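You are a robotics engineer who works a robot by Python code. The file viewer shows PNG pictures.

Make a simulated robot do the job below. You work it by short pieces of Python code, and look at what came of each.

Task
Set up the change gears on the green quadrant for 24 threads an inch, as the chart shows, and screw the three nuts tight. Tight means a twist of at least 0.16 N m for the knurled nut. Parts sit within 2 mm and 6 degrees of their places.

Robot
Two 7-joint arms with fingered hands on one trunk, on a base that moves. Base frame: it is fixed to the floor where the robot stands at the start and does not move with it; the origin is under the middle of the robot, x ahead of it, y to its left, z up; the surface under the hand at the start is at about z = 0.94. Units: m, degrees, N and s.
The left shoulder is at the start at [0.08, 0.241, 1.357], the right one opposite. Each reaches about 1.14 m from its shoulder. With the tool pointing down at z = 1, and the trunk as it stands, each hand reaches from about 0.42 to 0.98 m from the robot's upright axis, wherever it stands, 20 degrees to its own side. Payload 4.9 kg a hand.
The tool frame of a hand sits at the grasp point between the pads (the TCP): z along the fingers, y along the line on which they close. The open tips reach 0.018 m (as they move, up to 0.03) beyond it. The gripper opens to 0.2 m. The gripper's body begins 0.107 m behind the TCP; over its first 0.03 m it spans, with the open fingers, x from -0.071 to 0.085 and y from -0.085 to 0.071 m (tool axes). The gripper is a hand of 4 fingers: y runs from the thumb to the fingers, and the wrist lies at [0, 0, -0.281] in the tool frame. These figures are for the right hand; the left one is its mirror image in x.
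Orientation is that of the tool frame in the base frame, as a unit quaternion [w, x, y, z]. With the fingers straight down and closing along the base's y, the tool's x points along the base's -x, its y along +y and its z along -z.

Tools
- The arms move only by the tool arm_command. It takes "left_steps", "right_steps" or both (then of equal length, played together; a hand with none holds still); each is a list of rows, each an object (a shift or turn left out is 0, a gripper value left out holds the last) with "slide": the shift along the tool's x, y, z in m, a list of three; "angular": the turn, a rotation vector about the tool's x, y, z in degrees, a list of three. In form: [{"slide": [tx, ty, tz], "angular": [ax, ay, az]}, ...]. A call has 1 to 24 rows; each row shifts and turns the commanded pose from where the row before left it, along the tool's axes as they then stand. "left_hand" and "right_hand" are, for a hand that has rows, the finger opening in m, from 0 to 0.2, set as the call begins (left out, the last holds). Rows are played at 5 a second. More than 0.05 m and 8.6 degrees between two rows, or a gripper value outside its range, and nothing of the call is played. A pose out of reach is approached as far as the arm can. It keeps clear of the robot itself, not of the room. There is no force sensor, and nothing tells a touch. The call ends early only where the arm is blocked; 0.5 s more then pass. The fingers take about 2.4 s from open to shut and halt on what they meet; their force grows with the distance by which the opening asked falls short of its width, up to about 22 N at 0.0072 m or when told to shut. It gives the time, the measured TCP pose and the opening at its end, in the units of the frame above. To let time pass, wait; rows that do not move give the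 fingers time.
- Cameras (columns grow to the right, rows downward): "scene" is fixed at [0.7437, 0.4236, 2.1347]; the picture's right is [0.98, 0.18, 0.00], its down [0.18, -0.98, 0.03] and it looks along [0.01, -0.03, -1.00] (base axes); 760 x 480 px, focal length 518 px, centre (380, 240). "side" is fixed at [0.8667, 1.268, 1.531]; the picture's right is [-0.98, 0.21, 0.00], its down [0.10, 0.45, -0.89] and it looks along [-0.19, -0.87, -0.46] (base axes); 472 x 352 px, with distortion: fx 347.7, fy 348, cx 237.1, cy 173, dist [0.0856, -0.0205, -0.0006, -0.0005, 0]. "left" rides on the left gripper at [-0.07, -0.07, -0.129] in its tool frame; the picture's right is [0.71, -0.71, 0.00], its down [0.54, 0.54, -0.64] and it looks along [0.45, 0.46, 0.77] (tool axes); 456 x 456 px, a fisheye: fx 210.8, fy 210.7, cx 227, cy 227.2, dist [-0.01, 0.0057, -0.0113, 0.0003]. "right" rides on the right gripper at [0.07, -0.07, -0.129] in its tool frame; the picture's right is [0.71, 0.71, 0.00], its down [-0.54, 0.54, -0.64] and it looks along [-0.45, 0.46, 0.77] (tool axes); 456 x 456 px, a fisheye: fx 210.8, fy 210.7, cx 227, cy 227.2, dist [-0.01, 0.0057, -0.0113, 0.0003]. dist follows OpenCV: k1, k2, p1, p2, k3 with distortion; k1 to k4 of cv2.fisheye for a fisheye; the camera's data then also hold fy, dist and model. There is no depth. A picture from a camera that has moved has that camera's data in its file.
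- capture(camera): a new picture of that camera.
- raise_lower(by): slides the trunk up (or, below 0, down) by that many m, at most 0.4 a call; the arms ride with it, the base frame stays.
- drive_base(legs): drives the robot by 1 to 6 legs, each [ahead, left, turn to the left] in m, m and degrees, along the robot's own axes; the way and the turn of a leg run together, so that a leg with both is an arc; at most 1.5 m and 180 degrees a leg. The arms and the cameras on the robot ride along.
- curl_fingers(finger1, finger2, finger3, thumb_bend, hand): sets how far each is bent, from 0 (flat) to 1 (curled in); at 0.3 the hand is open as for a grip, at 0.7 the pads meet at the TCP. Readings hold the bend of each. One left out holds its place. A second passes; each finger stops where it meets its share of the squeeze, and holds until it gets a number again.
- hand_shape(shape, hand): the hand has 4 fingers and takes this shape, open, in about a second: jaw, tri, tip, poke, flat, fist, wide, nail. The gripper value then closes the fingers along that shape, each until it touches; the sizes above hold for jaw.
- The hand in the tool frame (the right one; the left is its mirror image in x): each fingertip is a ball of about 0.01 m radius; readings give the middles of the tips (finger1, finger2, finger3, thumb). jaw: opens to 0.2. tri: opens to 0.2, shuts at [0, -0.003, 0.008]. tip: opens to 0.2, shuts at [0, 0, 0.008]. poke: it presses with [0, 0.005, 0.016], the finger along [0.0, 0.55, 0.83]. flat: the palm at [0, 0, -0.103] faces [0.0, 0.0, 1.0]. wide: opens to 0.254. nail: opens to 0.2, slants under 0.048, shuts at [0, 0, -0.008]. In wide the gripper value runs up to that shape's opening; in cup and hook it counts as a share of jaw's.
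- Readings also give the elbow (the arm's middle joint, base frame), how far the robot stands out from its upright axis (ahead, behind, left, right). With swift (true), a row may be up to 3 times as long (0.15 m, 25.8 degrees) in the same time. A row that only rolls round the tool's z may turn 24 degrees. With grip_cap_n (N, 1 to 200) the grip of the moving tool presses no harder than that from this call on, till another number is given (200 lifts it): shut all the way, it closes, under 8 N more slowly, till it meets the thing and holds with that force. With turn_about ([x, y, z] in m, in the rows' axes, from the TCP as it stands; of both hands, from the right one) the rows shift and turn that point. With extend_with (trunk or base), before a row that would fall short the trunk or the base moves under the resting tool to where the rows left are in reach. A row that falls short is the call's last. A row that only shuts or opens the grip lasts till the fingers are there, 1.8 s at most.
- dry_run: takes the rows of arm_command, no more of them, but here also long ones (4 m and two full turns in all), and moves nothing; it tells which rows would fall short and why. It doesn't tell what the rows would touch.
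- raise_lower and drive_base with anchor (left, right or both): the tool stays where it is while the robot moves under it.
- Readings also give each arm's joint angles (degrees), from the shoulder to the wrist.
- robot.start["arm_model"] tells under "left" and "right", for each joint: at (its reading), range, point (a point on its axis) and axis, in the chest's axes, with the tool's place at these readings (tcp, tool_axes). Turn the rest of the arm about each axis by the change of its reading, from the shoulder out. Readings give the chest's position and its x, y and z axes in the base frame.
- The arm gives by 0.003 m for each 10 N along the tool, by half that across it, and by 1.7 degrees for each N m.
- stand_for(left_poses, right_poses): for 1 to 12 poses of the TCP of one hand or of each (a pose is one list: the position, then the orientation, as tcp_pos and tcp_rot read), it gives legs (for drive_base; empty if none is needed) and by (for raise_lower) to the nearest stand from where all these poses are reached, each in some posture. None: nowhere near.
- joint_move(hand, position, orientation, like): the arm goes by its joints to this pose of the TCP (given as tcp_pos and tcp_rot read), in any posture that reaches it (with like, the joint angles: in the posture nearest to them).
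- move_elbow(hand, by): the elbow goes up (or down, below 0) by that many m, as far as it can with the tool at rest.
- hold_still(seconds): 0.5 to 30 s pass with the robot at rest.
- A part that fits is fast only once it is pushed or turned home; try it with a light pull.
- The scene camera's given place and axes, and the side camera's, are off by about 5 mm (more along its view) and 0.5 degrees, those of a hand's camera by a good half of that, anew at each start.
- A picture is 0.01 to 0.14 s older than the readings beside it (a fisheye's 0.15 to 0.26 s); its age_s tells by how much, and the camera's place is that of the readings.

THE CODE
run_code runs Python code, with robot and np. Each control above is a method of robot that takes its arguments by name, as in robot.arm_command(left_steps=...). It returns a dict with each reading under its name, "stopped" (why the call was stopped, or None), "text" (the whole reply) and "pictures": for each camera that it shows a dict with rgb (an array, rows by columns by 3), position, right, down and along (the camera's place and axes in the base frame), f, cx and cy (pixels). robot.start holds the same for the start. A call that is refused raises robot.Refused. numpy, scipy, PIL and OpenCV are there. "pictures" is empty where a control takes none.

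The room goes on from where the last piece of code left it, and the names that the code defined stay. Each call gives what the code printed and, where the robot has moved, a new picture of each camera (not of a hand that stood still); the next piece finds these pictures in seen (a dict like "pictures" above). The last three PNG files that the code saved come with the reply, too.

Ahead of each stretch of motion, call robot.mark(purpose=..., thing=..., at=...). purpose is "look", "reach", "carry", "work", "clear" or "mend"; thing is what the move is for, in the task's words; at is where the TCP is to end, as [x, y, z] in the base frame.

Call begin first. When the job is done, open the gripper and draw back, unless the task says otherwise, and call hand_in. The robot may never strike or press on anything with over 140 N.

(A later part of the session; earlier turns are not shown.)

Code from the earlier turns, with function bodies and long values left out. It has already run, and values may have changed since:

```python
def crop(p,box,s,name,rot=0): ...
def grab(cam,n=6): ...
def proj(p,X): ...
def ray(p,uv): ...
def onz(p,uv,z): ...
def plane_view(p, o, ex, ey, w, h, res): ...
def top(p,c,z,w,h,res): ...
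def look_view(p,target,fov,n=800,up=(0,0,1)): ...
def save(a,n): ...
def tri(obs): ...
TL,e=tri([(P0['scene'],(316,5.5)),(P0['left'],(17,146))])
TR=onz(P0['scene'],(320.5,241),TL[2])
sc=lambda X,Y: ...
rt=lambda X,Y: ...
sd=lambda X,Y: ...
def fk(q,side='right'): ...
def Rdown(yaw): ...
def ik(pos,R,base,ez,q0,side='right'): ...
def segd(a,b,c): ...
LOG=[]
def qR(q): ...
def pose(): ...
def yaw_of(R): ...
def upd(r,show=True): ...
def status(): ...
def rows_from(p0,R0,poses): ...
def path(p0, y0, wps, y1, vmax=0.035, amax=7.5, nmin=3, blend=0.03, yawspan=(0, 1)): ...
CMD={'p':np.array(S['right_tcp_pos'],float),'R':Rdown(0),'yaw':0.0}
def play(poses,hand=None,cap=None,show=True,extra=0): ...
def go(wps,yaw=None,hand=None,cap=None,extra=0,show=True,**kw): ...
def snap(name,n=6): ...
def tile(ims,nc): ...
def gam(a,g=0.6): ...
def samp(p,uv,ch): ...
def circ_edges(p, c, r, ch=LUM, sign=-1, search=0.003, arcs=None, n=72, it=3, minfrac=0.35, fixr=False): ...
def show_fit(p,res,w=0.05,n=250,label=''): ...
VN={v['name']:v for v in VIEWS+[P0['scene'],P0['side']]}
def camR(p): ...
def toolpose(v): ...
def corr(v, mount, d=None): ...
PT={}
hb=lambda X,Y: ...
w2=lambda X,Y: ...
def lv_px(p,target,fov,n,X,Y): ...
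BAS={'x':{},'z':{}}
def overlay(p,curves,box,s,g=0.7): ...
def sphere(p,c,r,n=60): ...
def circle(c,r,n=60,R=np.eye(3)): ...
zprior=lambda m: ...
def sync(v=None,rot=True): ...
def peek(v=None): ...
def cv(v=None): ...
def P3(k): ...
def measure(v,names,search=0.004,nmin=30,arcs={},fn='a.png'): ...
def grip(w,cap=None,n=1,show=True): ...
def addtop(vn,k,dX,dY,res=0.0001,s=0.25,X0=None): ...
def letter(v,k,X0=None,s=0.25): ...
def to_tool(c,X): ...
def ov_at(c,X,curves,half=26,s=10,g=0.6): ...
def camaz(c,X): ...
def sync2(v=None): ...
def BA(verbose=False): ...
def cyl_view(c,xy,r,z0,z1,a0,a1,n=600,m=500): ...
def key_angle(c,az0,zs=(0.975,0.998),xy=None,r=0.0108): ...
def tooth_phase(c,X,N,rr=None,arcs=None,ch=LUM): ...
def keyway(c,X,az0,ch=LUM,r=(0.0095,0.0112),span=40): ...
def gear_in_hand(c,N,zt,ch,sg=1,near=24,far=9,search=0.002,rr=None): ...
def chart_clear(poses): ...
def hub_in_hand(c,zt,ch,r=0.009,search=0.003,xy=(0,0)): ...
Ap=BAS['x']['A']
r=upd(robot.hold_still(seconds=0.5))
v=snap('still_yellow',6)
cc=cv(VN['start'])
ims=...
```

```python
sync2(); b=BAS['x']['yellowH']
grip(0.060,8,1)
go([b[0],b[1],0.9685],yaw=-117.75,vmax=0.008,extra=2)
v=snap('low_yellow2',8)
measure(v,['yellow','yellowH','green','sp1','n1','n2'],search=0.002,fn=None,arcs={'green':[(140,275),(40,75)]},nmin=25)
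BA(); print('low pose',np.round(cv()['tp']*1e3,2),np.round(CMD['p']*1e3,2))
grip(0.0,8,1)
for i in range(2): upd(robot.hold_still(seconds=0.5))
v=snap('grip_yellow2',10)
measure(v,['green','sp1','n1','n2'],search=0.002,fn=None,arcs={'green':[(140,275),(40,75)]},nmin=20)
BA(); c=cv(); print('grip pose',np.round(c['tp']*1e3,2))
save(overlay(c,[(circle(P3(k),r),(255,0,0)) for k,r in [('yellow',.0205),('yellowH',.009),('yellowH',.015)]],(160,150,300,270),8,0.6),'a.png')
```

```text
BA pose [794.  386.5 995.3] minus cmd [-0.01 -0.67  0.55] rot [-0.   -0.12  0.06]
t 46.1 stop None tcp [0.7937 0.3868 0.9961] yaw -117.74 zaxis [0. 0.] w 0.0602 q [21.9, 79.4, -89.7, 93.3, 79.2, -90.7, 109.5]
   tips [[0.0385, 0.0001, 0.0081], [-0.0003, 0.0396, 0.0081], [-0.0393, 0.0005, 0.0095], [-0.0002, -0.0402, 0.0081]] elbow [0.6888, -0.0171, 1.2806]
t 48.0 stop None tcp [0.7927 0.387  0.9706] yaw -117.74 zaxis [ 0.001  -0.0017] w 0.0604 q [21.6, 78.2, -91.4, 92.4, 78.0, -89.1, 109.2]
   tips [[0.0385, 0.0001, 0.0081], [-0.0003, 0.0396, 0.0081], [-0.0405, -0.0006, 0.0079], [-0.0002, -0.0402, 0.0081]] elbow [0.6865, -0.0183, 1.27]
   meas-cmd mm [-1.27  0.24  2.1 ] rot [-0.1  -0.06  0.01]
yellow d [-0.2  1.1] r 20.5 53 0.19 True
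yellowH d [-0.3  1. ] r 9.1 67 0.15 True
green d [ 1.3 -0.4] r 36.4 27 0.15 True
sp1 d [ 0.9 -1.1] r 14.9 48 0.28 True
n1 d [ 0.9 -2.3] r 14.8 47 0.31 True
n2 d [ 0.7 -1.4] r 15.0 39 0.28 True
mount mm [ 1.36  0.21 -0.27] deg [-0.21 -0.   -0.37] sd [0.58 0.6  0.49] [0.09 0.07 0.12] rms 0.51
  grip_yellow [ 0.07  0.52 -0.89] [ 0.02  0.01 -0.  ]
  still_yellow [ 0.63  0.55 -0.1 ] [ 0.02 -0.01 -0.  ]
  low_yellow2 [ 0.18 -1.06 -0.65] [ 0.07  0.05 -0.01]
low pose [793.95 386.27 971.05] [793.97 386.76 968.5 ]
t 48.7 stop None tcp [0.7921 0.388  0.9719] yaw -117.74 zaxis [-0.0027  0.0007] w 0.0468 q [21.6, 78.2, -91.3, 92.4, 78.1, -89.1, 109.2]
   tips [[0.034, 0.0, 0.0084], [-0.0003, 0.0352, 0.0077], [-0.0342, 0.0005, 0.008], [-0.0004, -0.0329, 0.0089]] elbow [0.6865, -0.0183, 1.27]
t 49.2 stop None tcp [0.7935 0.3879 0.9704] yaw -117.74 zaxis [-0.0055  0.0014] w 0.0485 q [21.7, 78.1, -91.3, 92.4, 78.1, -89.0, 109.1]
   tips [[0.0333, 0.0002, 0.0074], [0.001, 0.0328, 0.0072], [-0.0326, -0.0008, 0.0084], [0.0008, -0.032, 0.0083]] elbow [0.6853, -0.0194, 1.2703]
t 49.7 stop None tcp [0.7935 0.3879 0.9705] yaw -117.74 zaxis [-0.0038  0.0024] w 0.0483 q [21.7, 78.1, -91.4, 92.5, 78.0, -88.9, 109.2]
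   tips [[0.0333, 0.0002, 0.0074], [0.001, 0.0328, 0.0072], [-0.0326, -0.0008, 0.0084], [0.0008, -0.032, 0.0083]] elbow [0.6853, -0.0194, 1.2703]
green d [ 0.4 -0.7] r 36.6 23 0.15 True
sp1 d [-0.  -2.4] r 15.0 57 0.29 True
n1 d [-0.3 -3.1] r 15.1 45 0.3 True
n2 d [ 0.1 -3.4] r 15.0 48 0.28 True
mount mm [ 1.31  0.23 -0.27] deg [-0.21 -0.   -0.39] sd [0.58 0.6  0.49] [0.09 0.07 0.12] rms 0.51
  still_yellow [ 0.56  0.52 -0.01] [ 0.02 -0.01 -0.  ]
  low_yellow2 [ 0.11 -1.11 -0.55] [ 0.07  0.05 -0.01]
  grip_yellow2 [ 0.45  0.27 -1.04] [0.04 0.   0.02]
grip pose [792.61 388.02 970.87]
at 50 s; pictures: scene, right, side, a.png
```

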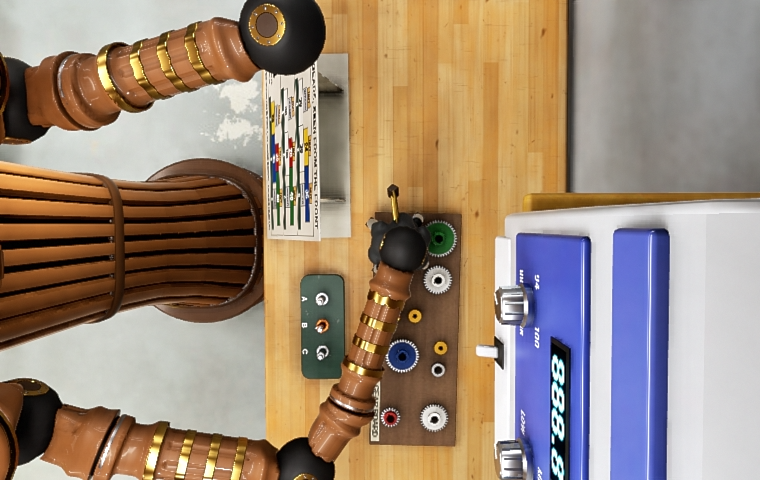

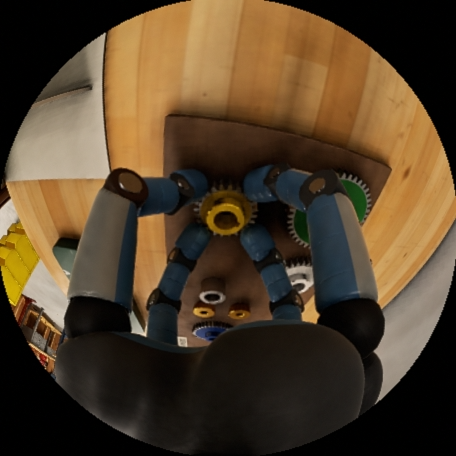

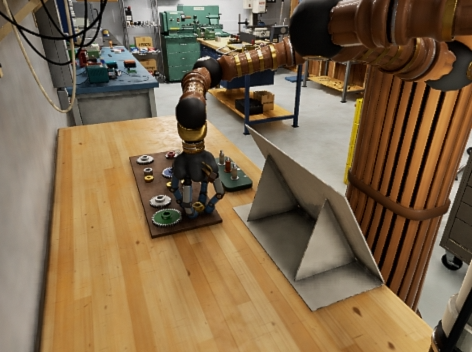

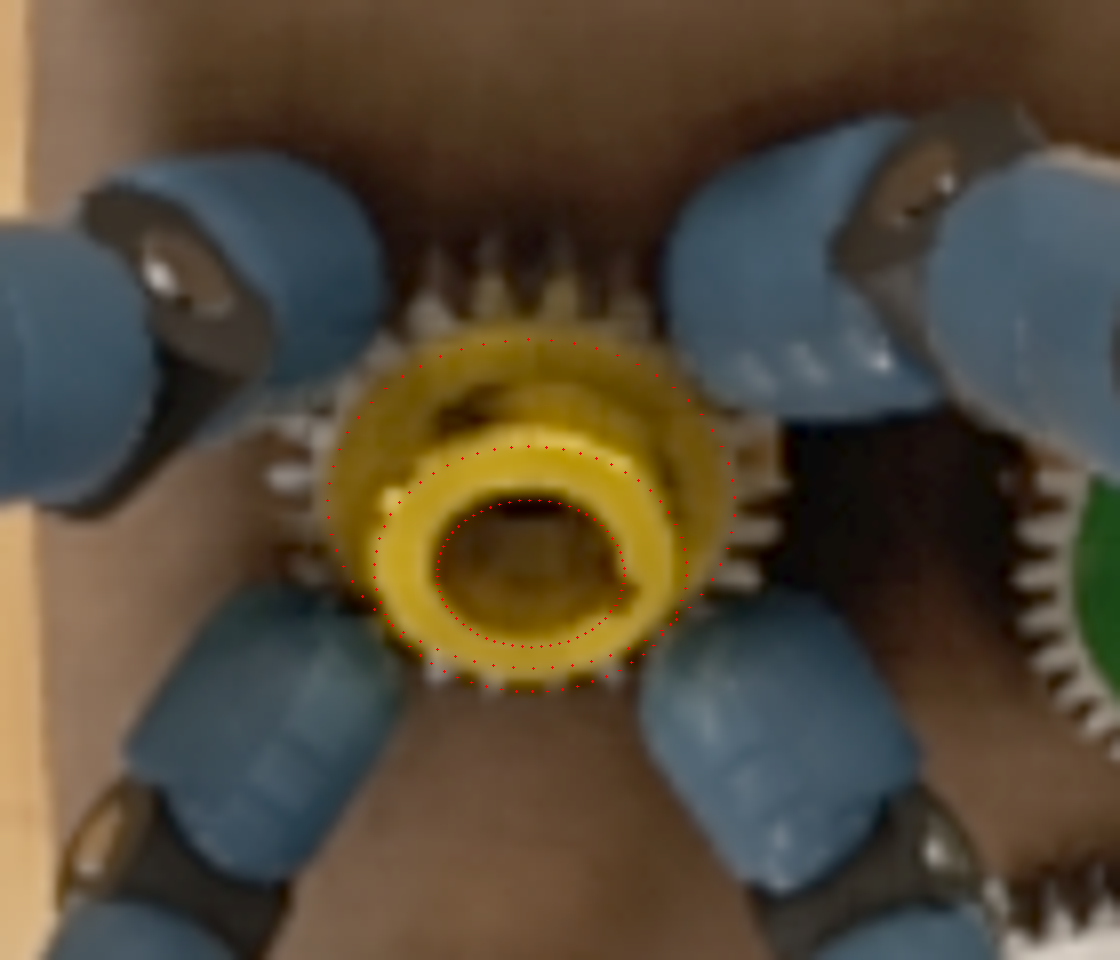

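```python
for k in ['yellow','yellowH']: PT.pop(('low_yellow2',k),None)
BA(); c=cv()
zh_t=c['tp'][2]-BAS['z']['hub']; zd_t=c['tp'][2]-BAS['z']['disc']
r0=hub_in_hand(c,zh_t,(.6,.6,0)); Y0=to_tool(c,r0['c']); print(np.round(Y0*1e3,2),r0['r'],tooth_phase(c,[*r0['c'][:2],BAS['z']['disc']],24),yaw_of(c['TR']))
robot.mark(purpose='carry',thing='yellow 24 gear onto stud A',at=[float(Ap[0]),float(Ap[1]),0.984])
p=CMD['p'].copy()
go([p[0],p[1],p[2]+0.014],vmax=0.004,extra=2)
v=snap('lift_yellow2',8);peek(); c=cv()
r1=hub_in_hand(c,zh_t,(.6,.6,0)); print(np.round(to_tool(c,r1['c'])*1e3,2),r1['r'])
save(overlay(c,[(circle(c['tp']+c['TR']@(Y0+[0,0,dz]),r,60,c['TR']),(255,0,0)) for dz,r in[(0,.009),(0,.015),(zd_t-zh_t,.0205)]],(160,150,300,270),8,0.6),'a.png')
```

```text
mount mm [ 1.3   0.21 -0.27] deg [-0.22  0.   -0.38] sd [0.58 0.6  0.49] [0.09 0.07 0.12] rms 0.48
  still_yellow [0.59 0.5  0.01] [ 0.02 -0.01 -0.  ]
  low_yellow2 [-0.49 -0.01 -0.53] [0.01 0.01 0.  ]
  grip_yellow2 [ 0.5   0.25 -1.  ] [0.04 0.   0.02]
[ 0.14  0.2  -2.8 ] 0.00913288088514219 (9.38, 6.2) -117.80792167596616
t 51.8 stop None tcp [0.7944 0.3866 0.9835] yaw -117.74 zaxis [-0.0021  0.0034] w 0.0241 q [21.7, 78.8, -90.4, 92.9, 78.6, -89.9, 109.3]
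   tips [[0.0224, 0.0002, 0.0096], [0.0002, 0.0233, 0.0087], [-0.0228, 0.0001, 0.0092], [0.0003, -0.0232, 0.0082]] elbow [0.6909, -0.0171, 1.2741]
   meas-cmd mm [ 0.43 -0.16  1.  ] rot [0.2  0.12 0.01]
cam-derived [793.  388.9 983.8] minus cmd [-0.97  2.1   1.3 ] rot [ 0.02 -0.05  0.  ]
[ 2.5  -2.39 -2.8 ] 0.01017281689310837
at 52 s; pictures: scene, right, side, a.png
```

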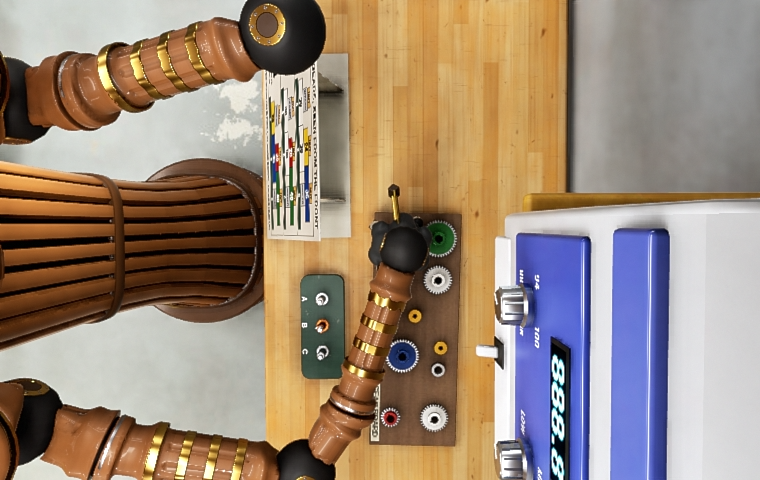

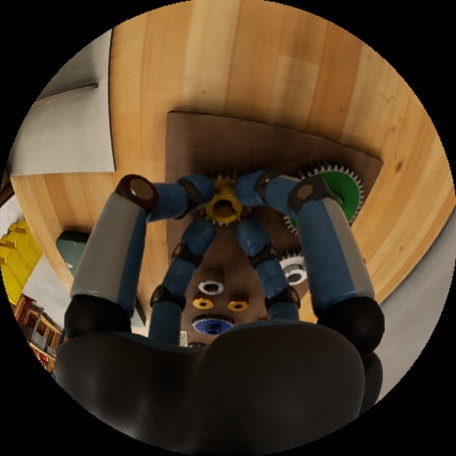

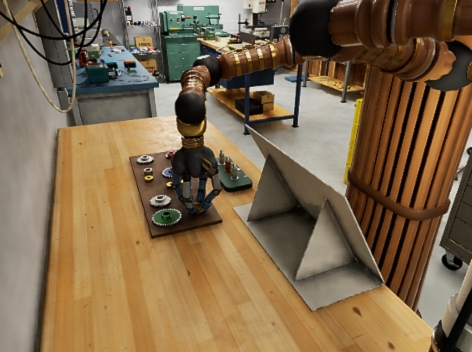

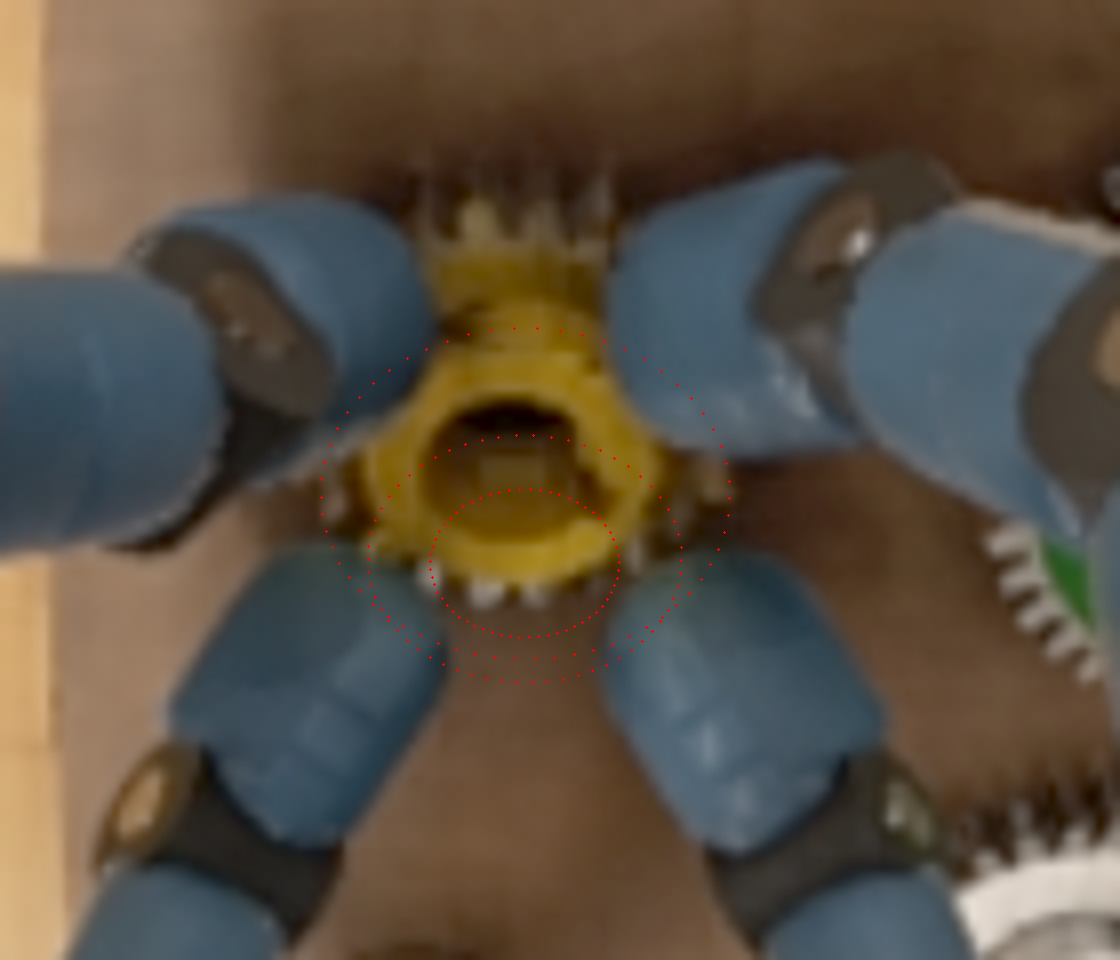

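```python
robot.mark(purpose='mend',thing='yellow 24 gear, new grip with the nails at its hub',at=[0.794,0.388,0.966])
grip(0.048,8,1)
p=CMD['p'].copy()
go([p[0],p[1],1.025],vmax=0.02)
r=upd(robot.hand_shape(shape='nail',hand='right'))
r=go([p[0],p[1],0.992],hand=0.040,vmax=0.006,extra=3); print(r['right_bend'])
v=snap('nail_yellow',10);peek()
s=grab('side',6); crop(s,(150,130,260,240),9,'b.png')
c=cv(); save(overlay(c,[(circle(P3(k),r),(255,0,0)) for k,r in [('yellow',.0205),('yellowH',.009),('yellowH',.015)]]+[(sphere(c,c['tp']+c['TR']@t,0.01),(0,255,0)) for t in c['tips']],(130,130,330,290),6,0.6),'a.png')
```

```text
t 52.8 stop None tcp [0.7948 0.3863 0.9831] yaw -117.84 zaxis [-0.001   0.0017] w 0.0484 q [21.7, 78.7, -90.4, 92.8, 78.5, -89.9, 109.3]
   tips [[0.034, 0.0001, 0.0076], [0.0, 0.0339, 0.0082], [-0.0337, -0.0003, 0.0088], [0.0001, -0.0332, 0.0068]] elbow [0.6909, -0.0171, 1.2741]
t 54.0 stop None tcp [0.7932 0.3873 1.0247] yaw -117.84 zaxis [0.0007 0.0027] w 0.0483 q [21.8, 81.3, -87.9, 94.0, 81.2, -92.4, 110.0]
   tips [[0.034, 0.0001, 0.0076], [0.0, 0.0339, 0.0082], [-0.0338, -0.0001, 0.0089], [0.0001, -0.0332, 0.0068]] elbow [0.691, -0.0219, 1.2932]
   meas-cmd mm [-0.77  0.54 -0.3 ] rot [ 0.16 -0.04 -0.09]
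t 54.9 stop None tcp [0.7931 0.3874 1.0247] yaw -117.84 zaxis [-0.001   0.0017] w 0.1886 q [21.8, 81.3, -87.9, 94.0, 81.2, -92.5, 110.0]
   tips [[0.1361, -0.0003, -0.0049], [-0.0004, 0.1063, 0.0088], [-0.1383, -0.0002, -0.0058], [0.0, -0.1084, 0.0093]] elbow [0.691, -0.0219, 1.2932]
t 57.6 stop None tcp [0.7937 0.3872 0.9918] yaw -117.84 zaxis [-0.001   0.0017] w 0.049 q [21.8, 79.8, -90.1, 93.3, 79.6, -90.2, 109.6]
   tips [[0.1459, 0.0009, -0.0134], [0.0003, 0.0315, -0.0084], [-0.1406, 0.0002, -0.0084], [0.0002, -0.0316, -0.0063]] elbow [0.6878, -0.0192, 1.2803]
   meas-cmd mm [-0.27  0.44 -0.2 ] rot [ 0.1   0.06 -0.09]
[0.0, 0.67, 0.0, 0.54]
cam-derived [793.5 385.6 992.4] minus cmd [-0.44 -1.18  0.39] rot [-0.04 -0.03  0.1 ]
at 58 s; pictures: scene, right, side, b.png, a.png
```

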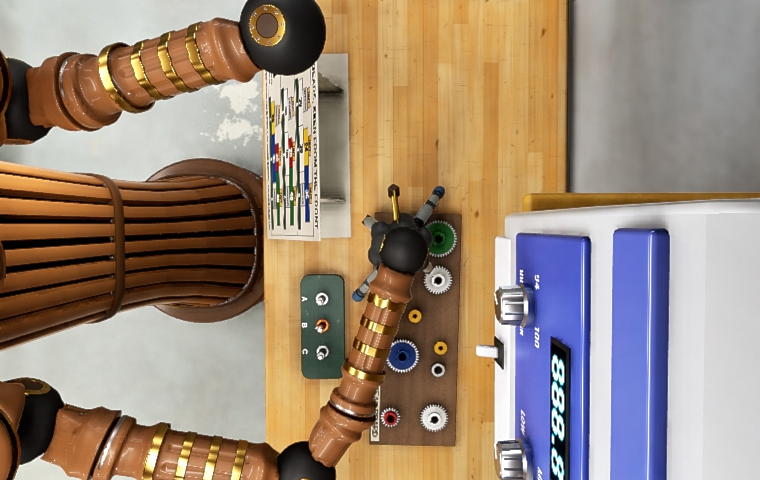

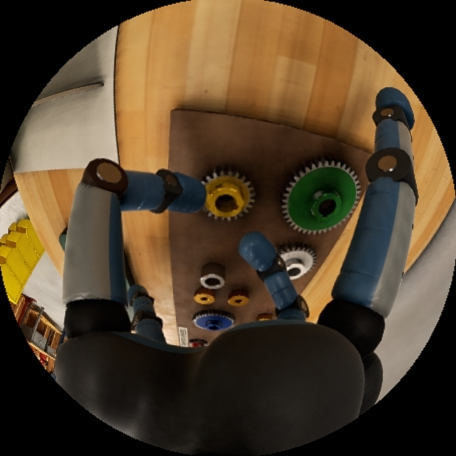

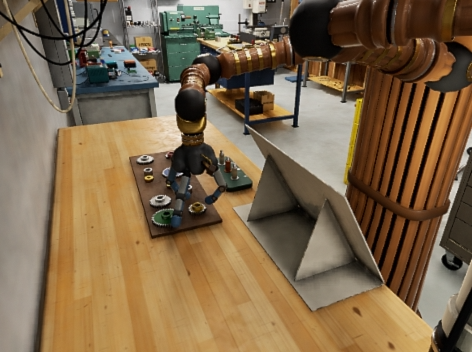

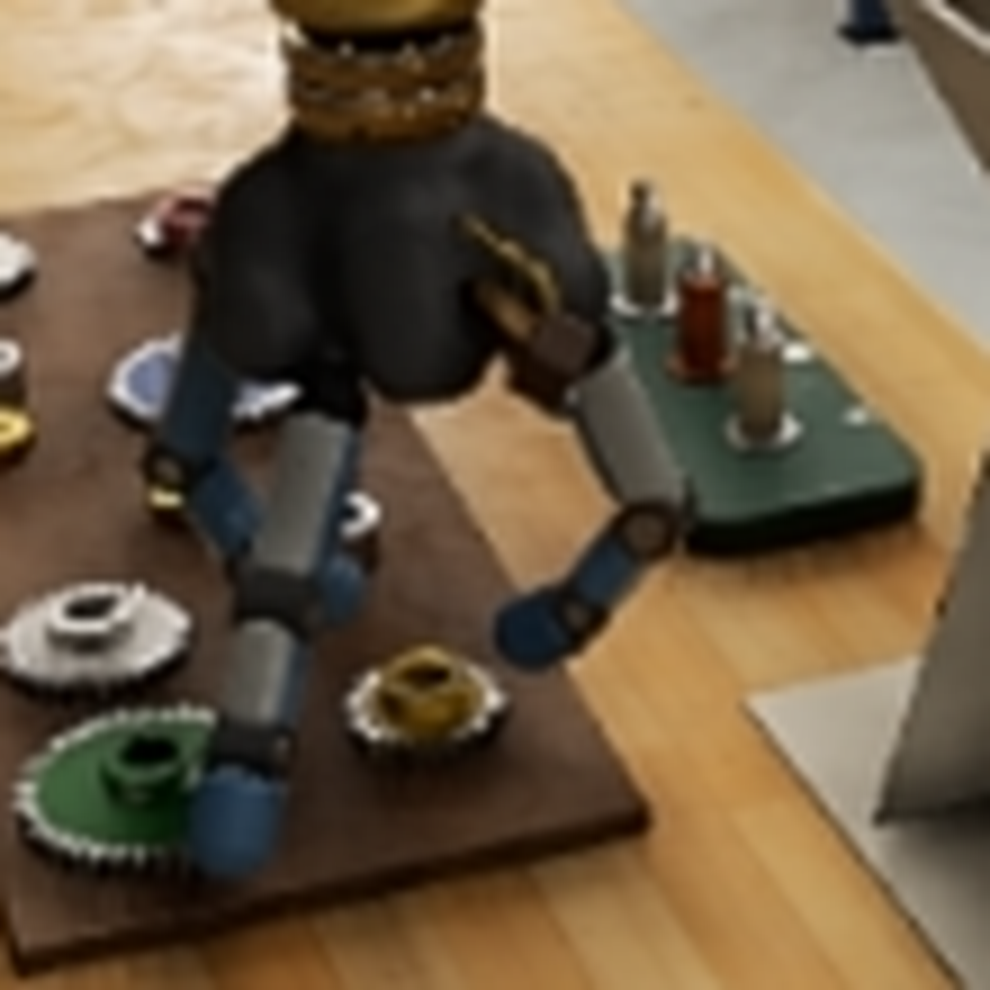

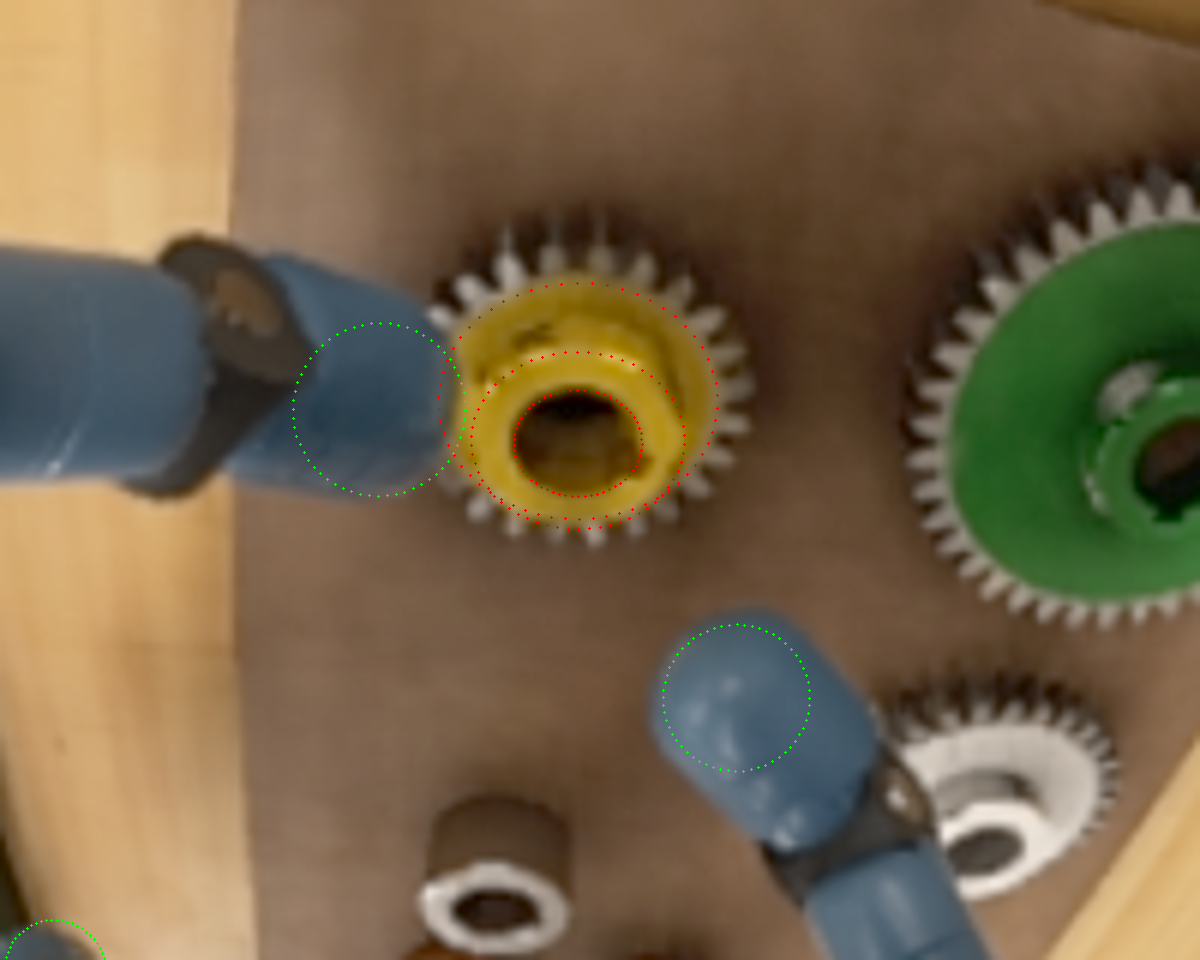

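```python
measure(v,['green','sp1','n1','n2','w1'],search=0.002,fn=None,nmin=25)
BA(); c=cv(); sync2()
rh=circ_edges(c,P3('yellowH'),0.009,(.6,.6,0),1,search=0.003); rd=circ_edges(c,P3('yellow'),0.0205,(.5,.5,-1),-1,search=0.003)
print(rh['c'],rh['r'],rd['c'],rd['r']); b=(rh['c'][:2]+rd['c'][:2])/2
print('teeth',tooth_phase(c,[*b,BAS['z']['disc']],24,arcs=[(230,490)]))
go([[b[0],b[1],0.982],[b[0],b[1],0.9645]],yaw=-117.75,hand=0.036,vmax=0.005,blend=0.004,extra=2)
v=snap('nail_low',10)
measure(v,['green','sp1','n1','n2','w1'],search=0.002,fn=None,nmin=20)
BA(); c=cv(); print('low pose',np.round(c['tp']*1e3,2),np.round(CMD['p']*1e3,2))
save(overlay(c,[(circle([*b,z],r),(255,0,0)) for z,r in [(.9635,.0205),(.9732,.009),(.9732,.015)]]+[(sphere(c,c['tp']+c['TR']@t,0.01),(0,255,0)) for t in c['tips']],(160,150,300,280),8,0.6),'a.png')
```

```text
green d [ 0.1 -1.3] r 36.4 72 0.14 True
sp1 d [ 0.1 -1.9] r 14.9 52 0.32 True
n1 d [ 0.4 -2.6] r 14.8 58 0.28 True
n2 d [ 0.  -1.9] r 15.2 46 0.27 True
w1 d [ 1.2 -0.5] r 8.4 54 0.27 True
mount mm [ 1.24  0.21 -0.27] deg [-0.22  0.01 -0.38] sd [0.58 0.6  0.49] [0.09 0.07 0.11] rms 0.49
  low_yellow2 [-0.51 -0.19 -0.54] [0.01 0.01 0.01]
  grip_yellow2 [ 0.49  0.06 -1.03] [0.03 0.   0.02]
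  nail_yellow [ 0.08  0.74 -0.6 ] [ 0.06 -0.03 -0.04]
BA pose [793.6 386.3 991.8] minus cmd [-0.36 -0.44 -0.21] rot [ 0.02 -0.06  0.05]
[0.79334471 0.3881028  0.97376727] 0.009085207283358415 [0.79354152 0.38817068 0.9640448 ] 0.020431118335342027
teeth (9.56, 11.9)
t 60.0 stop None tcp [0.7929 0.3891 0.9649] yaw -117.84 zaxis [-0.001   0.0017] w 0.0365 q [21.4, 77.8, -91.3, 92.2, 77.5, -89.0, 109.2]
   tips [[0.1459, 0.0009, -0.0134], [-0.0001, 0.0278, -0.0082], [-0.1458, 0.0003, -0.0132], [0.0008, -0.0269, -0.0082]] elbow [0.6853, -0.0175, 1.2614]
   meas-cmd mm [-0.54  0.96  0.4 ] rot [ 0.1   0.06 -0.09]
green d [ 1.6 -0.1] r 36.5 58 0.18 True
sp1 d [ 0.9 -1.1] r 15.0 34 0.28 True
n1 d [ 1.1 -2.2] r 14.8 49 0.33 True
n2 d [ 1.8 -2.4] r 14.8 32 0.26 True
w1 d [ 0.7 -2.3] r 9.9 28 0.27 False
mount mm [ 1.22  0.26 -0.27] deg [-0.22  0.01 -0.37] sd [0.58 0.6  0.49] [0.09 0.07 0.11] rms 0.49
  grip_yellow2 [ 0.56  0.12 -0.95] [0.03 0.   0.02]
  nail_yellow [ 0.14  0.81 -0.5 ] [ 0.06 -0.03 -0.04]
  nail_low [-0.58 -0.41 -0.94] [ 0.02  0.01 -0.  ]
low pose [793.84 389.39 964.87] [793.44 388.14 964.5 ]
at 60 s; pictures: scene, right, side, a.png
```

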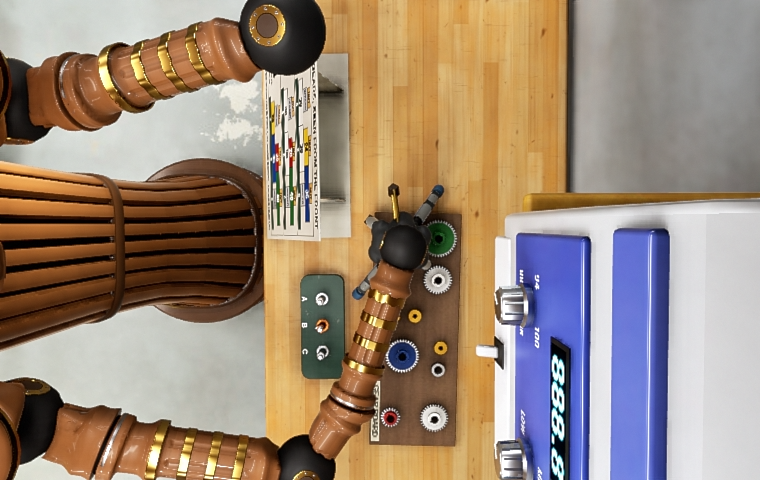

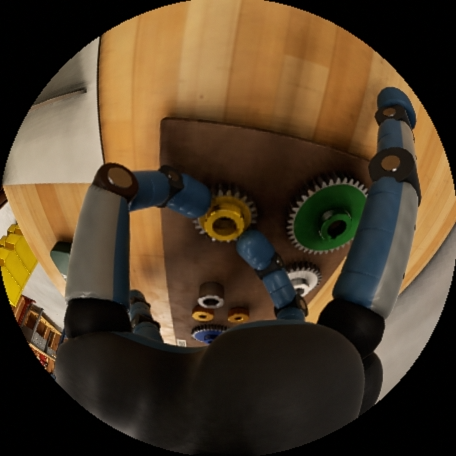

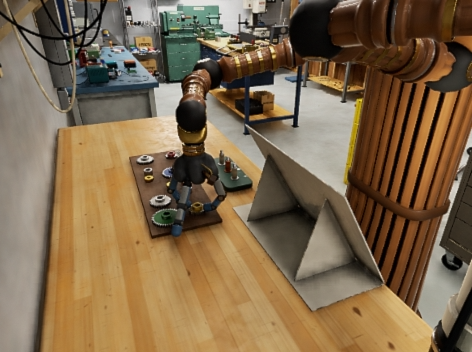

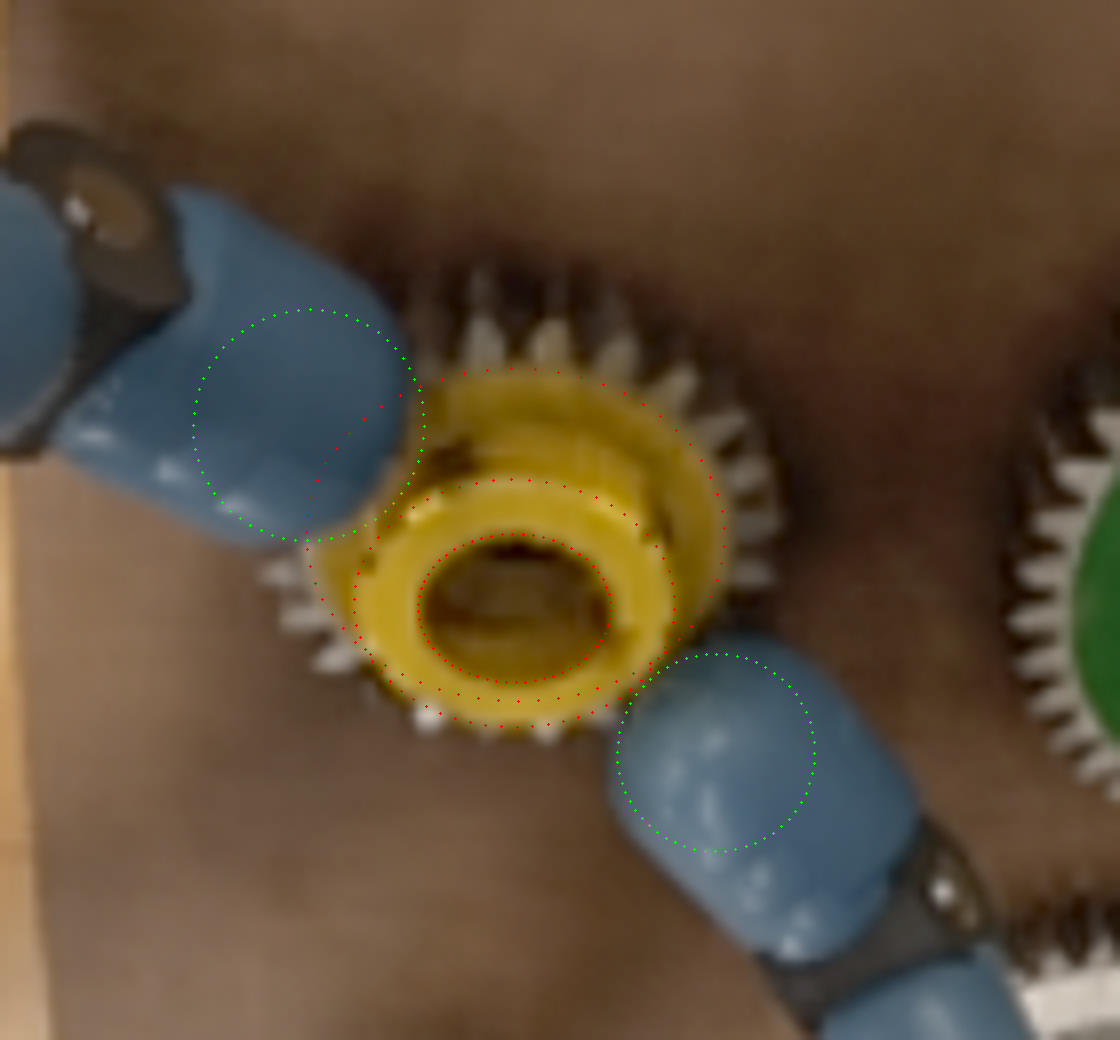

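```python
p=CMD['p']+np.array([-0.0005,-0.0011,-0.001])
play([(p,CMD['R'])],show=False)
grip(0.0,10,1); upd(robot.hold_still(seconds=0.6))
v=snap('grip_yellow3',10)
measure(v,['green','sp1','n1','n2'],search=0.002,fn=None,nmin=20)
BA(); c=cv(); print('grip pose',np.round(c['tp']*1e3,2),np.round(CMD['p']*1e3,2))
zh_t=c['tp'][2]-BAS['z']['hub']; zd_t=c['tp'][2]-BAS['z']['disc']
r0=hub_in_hand(c,zh_t,(.6,.6,0)); Y0=to_tool(c,r0['c']); print(np.round(Y0*1e3,2),r0['r'])
save(overlay(c,[(circle(c['tp']+c['TR']@(Y0+[0,0,dz]),r,60,c['TR']),(255,0,0)) for dz,r in[(0,.009),(0,.015),(zd_t-zh_t,.0205)]],(160,150,300,280),8,0.6),'b.png')
robot.mark(purpose='carry',thing='yellow 24 gear onto stud A',at=[float(Ap[0]),float(Ap[1]),0.978])
p=CMD['p'].copy()
go([p[0],p[1],p[2]+0.013],vmax=0.004,extra=2)
v=snap('lift_yellow3',8);peek(); c=cv()
r1=hub_in_hand(c,zh_t,(.6,.6,0)); print(np.round(to_tool(c,r1['c'])*1e3,2),r1['r'])
save(overlay(c,[(circle(c['tp']+c['TR']@(Y0+[0,0,dz]),r,60,c['TR']),(255,0,0)) for dz,r in[(0,.009),(0,.015),(zd_t-zh_t,.0205)]],(160,150,300,280),8,0.6),'a.png')
```

```text
t 61.8 stop None tcp [0.7932 0.3869 0.9647] yaw -117.84 zaxis [-0.001   0.0017] w 0.0272 q [21.7, 77.7, -91.4, 92.5, 77.4, -88.9, 109.2]
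   tips [[0.1339, 0.0003, -0.0032], [-0.0001, 0.0221, -0.009], [-0.1335, 0.0002, -0.003], [0.0, -0.0218, -0.0087]] elbow [0.685, -0.0173, 1.2632]
t 62.4 stop None tcp [0.7933 0.3869 0.9647] yaw -117.84 zaxis [-0.001   0.0017] w 0.0268 q [21.7, 77.7, -91.4, 92.5, 77.4, -88.9, 109.2]
   tips [[0.1182, 0.0002, 0.004], [-0.0001, 0.0221, -0.009], [-0.1206, -0.0006, 0.0051], [0.0, -0.0218, -0.0087]] elbow [0.685, -0.0173, 1.2632]
green d [-1.2 -0. ] r 36.2 47 0.16 True
sp1 d [-1.2 -0.1] r 14.9 50 0.27 True
n1 d [-1.1 -0.8] r 14.4 48 0.28 True
n2 d [-1.4 -0.2] r 15.2 43 0.23 True
mount mm [ 1.2   0.24 -0.27] deg [-0.21  0.01 -0.38] sd [0.58 0.6  0.49] [0.09 0.07 0.11] rms 0.49
  nail_yellow [ 0.05  0.81 -0.5 ] [ 0.05 -0.03 -0.05]
  nail_low [-0.68 -0.42 -0.94] [ 0.02  0.01 -0.  ]
  grip_yellow3 [ 1.05  0.09 -0.  ] [ 0.01 -0.    0.02]
grip pose [792.91 387.72 963.55] [792.94 387.04 963.5 ]
[  0.62  -0.41 -10.27] 0.009059921542425279
t 64.2 stop None tcp [0.793  0.3879 0.9765] yaw -117.84 zaxis [-0.001   0.0017] w 0.0268 q [21.7, 78.7, -91.0, 92.9, 78.4, -89.4, 109.5]
   tips [[0.1158, 0.0001, 0.0064], [-0.0001, 0.0221, -0.009], [-0.1163, -0.0011, 0.006], [0.0, -0.0218, -0.0087]] elbow [0.6858, -0.017, 1.2751]
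   meas-cmd mm [0.06 0.86 0.  ] rot [ 0.1   0.06 -0.09]
cam-derived [793.1 388.7 977.4] minus cmd [0.18 1.7  0.92] rot [-0.05 -0.08  0.03]
[  0.57  -0.41 -10.27] 0.009113895973344369
at 64 s; pictures: scene, right, side, b.png, a.png
```

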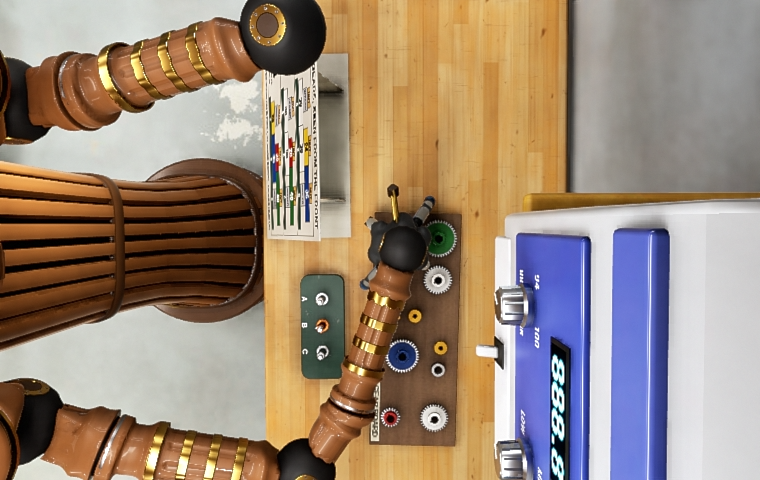

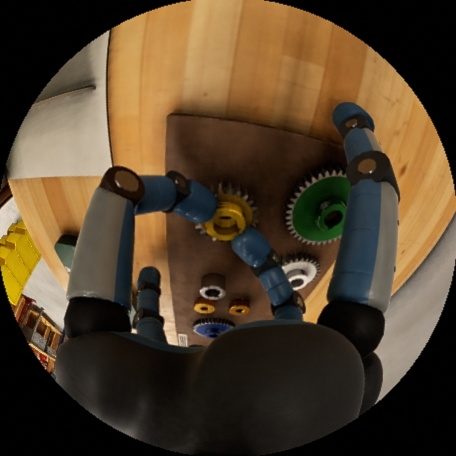

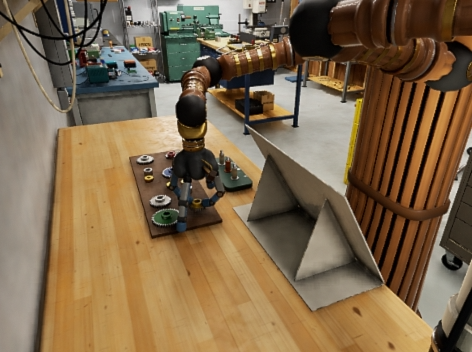

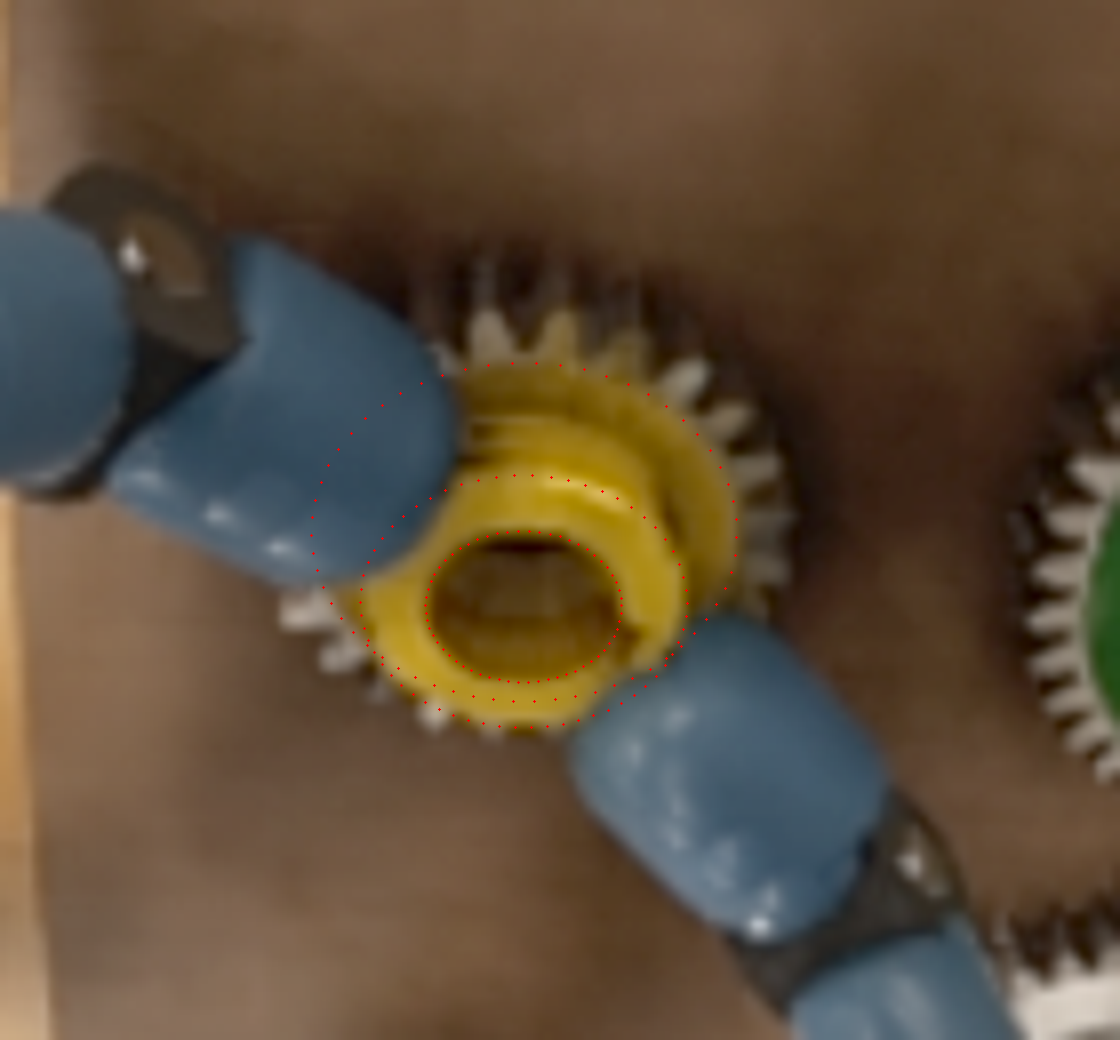

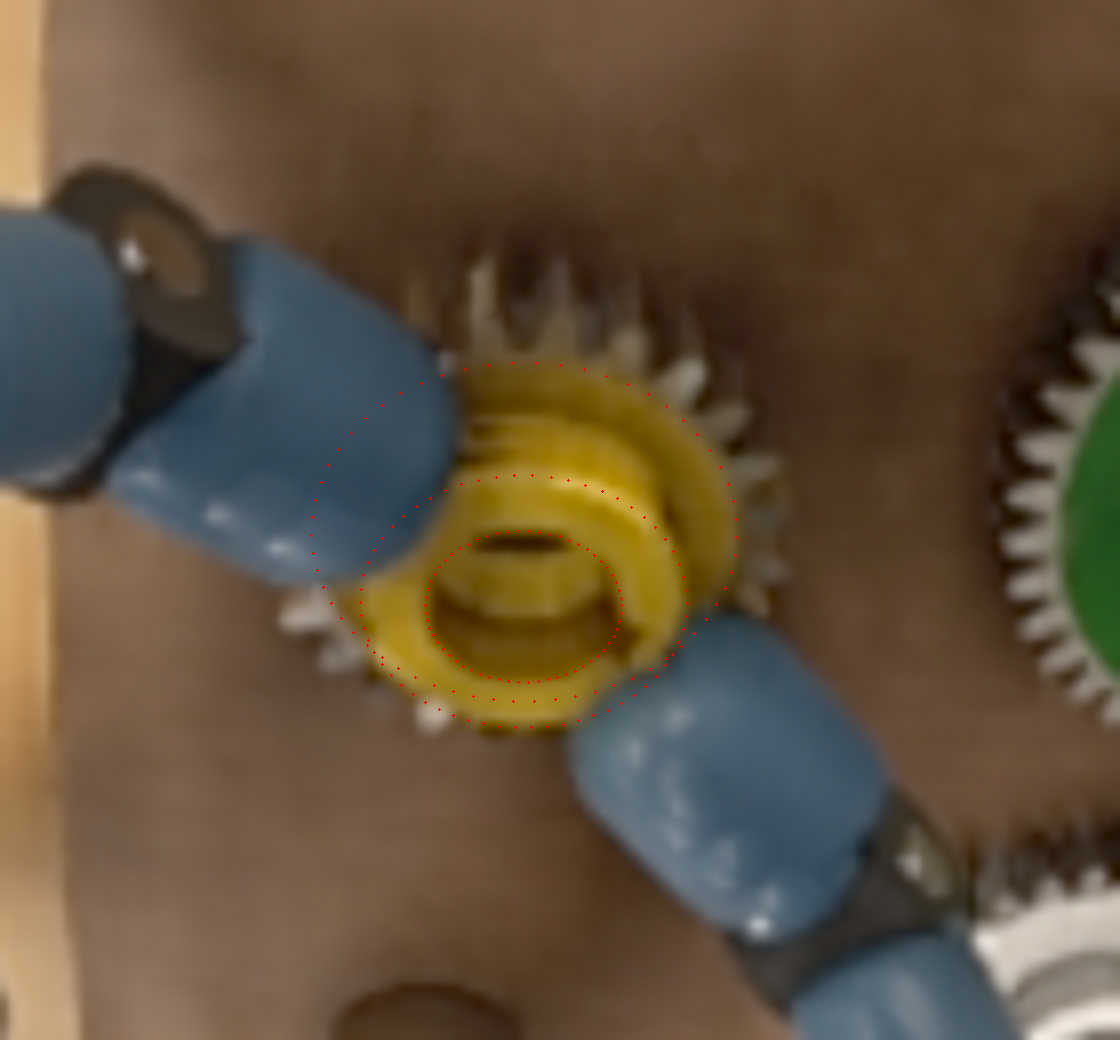

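```python
def chart_clear(poses):
    ch=[np.array([0.500,0.346,0.964]),TR,TL,np.array([0.420,0.749,0.964])]
    u=np.linspace(0,1,50)[:,None,None];w=np.linspace(0,1,50)[None,:,None]
    C=((1-u)*(1-w)*ch[0]+u*(1-w)*ch[1]+u*w*ch[2]+(1-u)*w*ch[3]).reshape(-1,3)
    # near strut behind the chart
    tri_=np.array([[0.50,0.44,0.95],[0.665,0.47,0.95],[0.59,0.455,1.13]]); a=np.random.RandomState(0).dirichlet([1,1,1],600); C=np.r_[C,a@tri_]
    sp={'cam':[((0.078,-0.078,-0.14),0.03)],'palm':[((0,0,-0.125),0.085),((0,0,-0.21),0.055),((0,0,-0.281),0.065)],
        'pinch':[((0,s*0.085,-0.05),0.015) for s in(1,-1)],
        'spare':[((s*x,0,z),0.014) for s in(1,-1) for x,z in[(0.146,-0.013),(0.116,0.006),(0.12,-0.04),(0.10,-0.07),(0.08,-0.09)]]}
    return {k:round(min(np.linalg.norm(C-(p+Rdown(y)@np.array(c_)),axis=1).min()-r for p,y in poses for c_,r in L),3) for k,L in sp.items()}
p=CMD['p'].copy(); Ap=BAS['x']['A']
wps=[[p[0],p[1],1.045],[0.785,0.235,1.06],[Ap[0],Ap[1],1.052]]
kw=dict(amax=8.3,blend=0.06,yawspan=(0.14,0.97))
cl=chart_clear(path(p,CMD['yaw'],wps,54.9,**kw)); print(cl,len(path(p,CMD['yaw'],wps,54.9,**kw)))
```

```text
{'cam': np.float64(0.018), 'palm': np.float64(0.055), 'pinch': np.float64(0.06), 'spare': np.float64(0.068)} 28
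at 64 s; pictures: none, as the robot has not moved
```

```python
wps=[[p[0],p[1],1.045],[0.80,0.195,1.06],[Ap[0],Ap[1],1.052]]
kw=dict(amax=8.4,vmax=0.04,blend=0.07,yawspan=(0.2,1.0))
pp=path(p,CMD['yaw'],wps,54.9,**kw); cl=chart_clear(pp); print(cl,len(pp))
assert min(cl.values())>0.035
go(wps,yaw=54.9,extra=2,**kw)
v=snap('yellow_hoverA',10);peek(); c=cv()
save(overlay(c,[(circle(P3(k),r),(255,0,0)) for k,r in [('Ab',.014),('Cb',.014),('Atip',.004),('Btip',.004),('Ctip',.004),('LA',.003),('LB',.003),('LC',.003)]]+[(circle(c['tp']+c['TR']@(Y0+[0,0,dz]),r,60,c['TR']),(0,255,0)) for dz,r in[(0,.009),(zd_t-zh_t,.0205)]],(130,50,330,260),5.5),'a.png')
```

```text
{'cam': np.float64(0.033), 'palm': np.float64(0.055), 'pinch': np.float64(0.062), 'spare': np.float64(0.091)} 28
Traceback (most recent call last):
  File "code46", line 5, in <module>
    assert min(cl.values())>0.035
           ^^^^^^^^^^^^^^^^^^^^^^
AssertionError
at 64 s; pictures: none, as the robot has not moved
```

```python
wps=[[p[0]+0.004,p[1],1.045],[0.825,0.20,1.06],[Ap[0],Ap[1],1.052]]
kw=dict(amax=8.4,vmax=0.045,blend=0.07,yawspan=(0.24,1.0))
pp=path(p,CMD['yaw'],wps,54.9,**kw); cl=chart_clear(pp); print(cl,len(pp))
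assert min(cl.values())>0.04
go(wps,yaw=54.9,extra=2,**kw)
v=snap('yellow_hoverA',10);peek(); c=cv()
save(overlay(c,[(circle(P3(k),r),(255,0,0)) for k,r in [('Ab',.014),('Cb',.014),('Atip',.004),('Btip',.004),('Ctip',.004),('LA',.003),('LB',.003),('LC',.003)]]+[(circle(c['tp']+c['TR']@(Y0+[0,0,dz]),r,60,c['TR']),(0,255,0)) for dz,r in[(0,.009),(zd_t-zh_t,.0205)]],(130,50,330,260),5.5),'a.png')
```

```text
{'cam': np.float64(0.053), 'palm': np.float64(0.055), 'pinch': np.float64(0.061), 'spare': np.float64(0.091)} 30
t 71.1 stop None tcp [0.6472 0.2337 1.0518] yaw 54.77 zaxis [-0.0099  0.0016] w 0.0268 q [43.8, 86.5, -91.8, 129.2, 86.4, -90.7, -49.0]
   tips [[0.1158, 0.0001, 0.0064], [-0.0001, 0.0221, -0.009], [-0.1163, -0.0011, 0.006], [0.0, -0.0218, -0.0087]] elbow [0.6456, -0.1839, 1.3299]
   meas-cmd mm [ 0.27  1.16 -0.2 ] rot [ 0.09  0.57 -0.13]
cam-derived [ 647.4  233.1 1052. ] minus cmd [0.49 0.6  0.02] rot [ 0.13  0.63 -0.2 ]
at 71 s; pictures: scene, right, side, a.png
```

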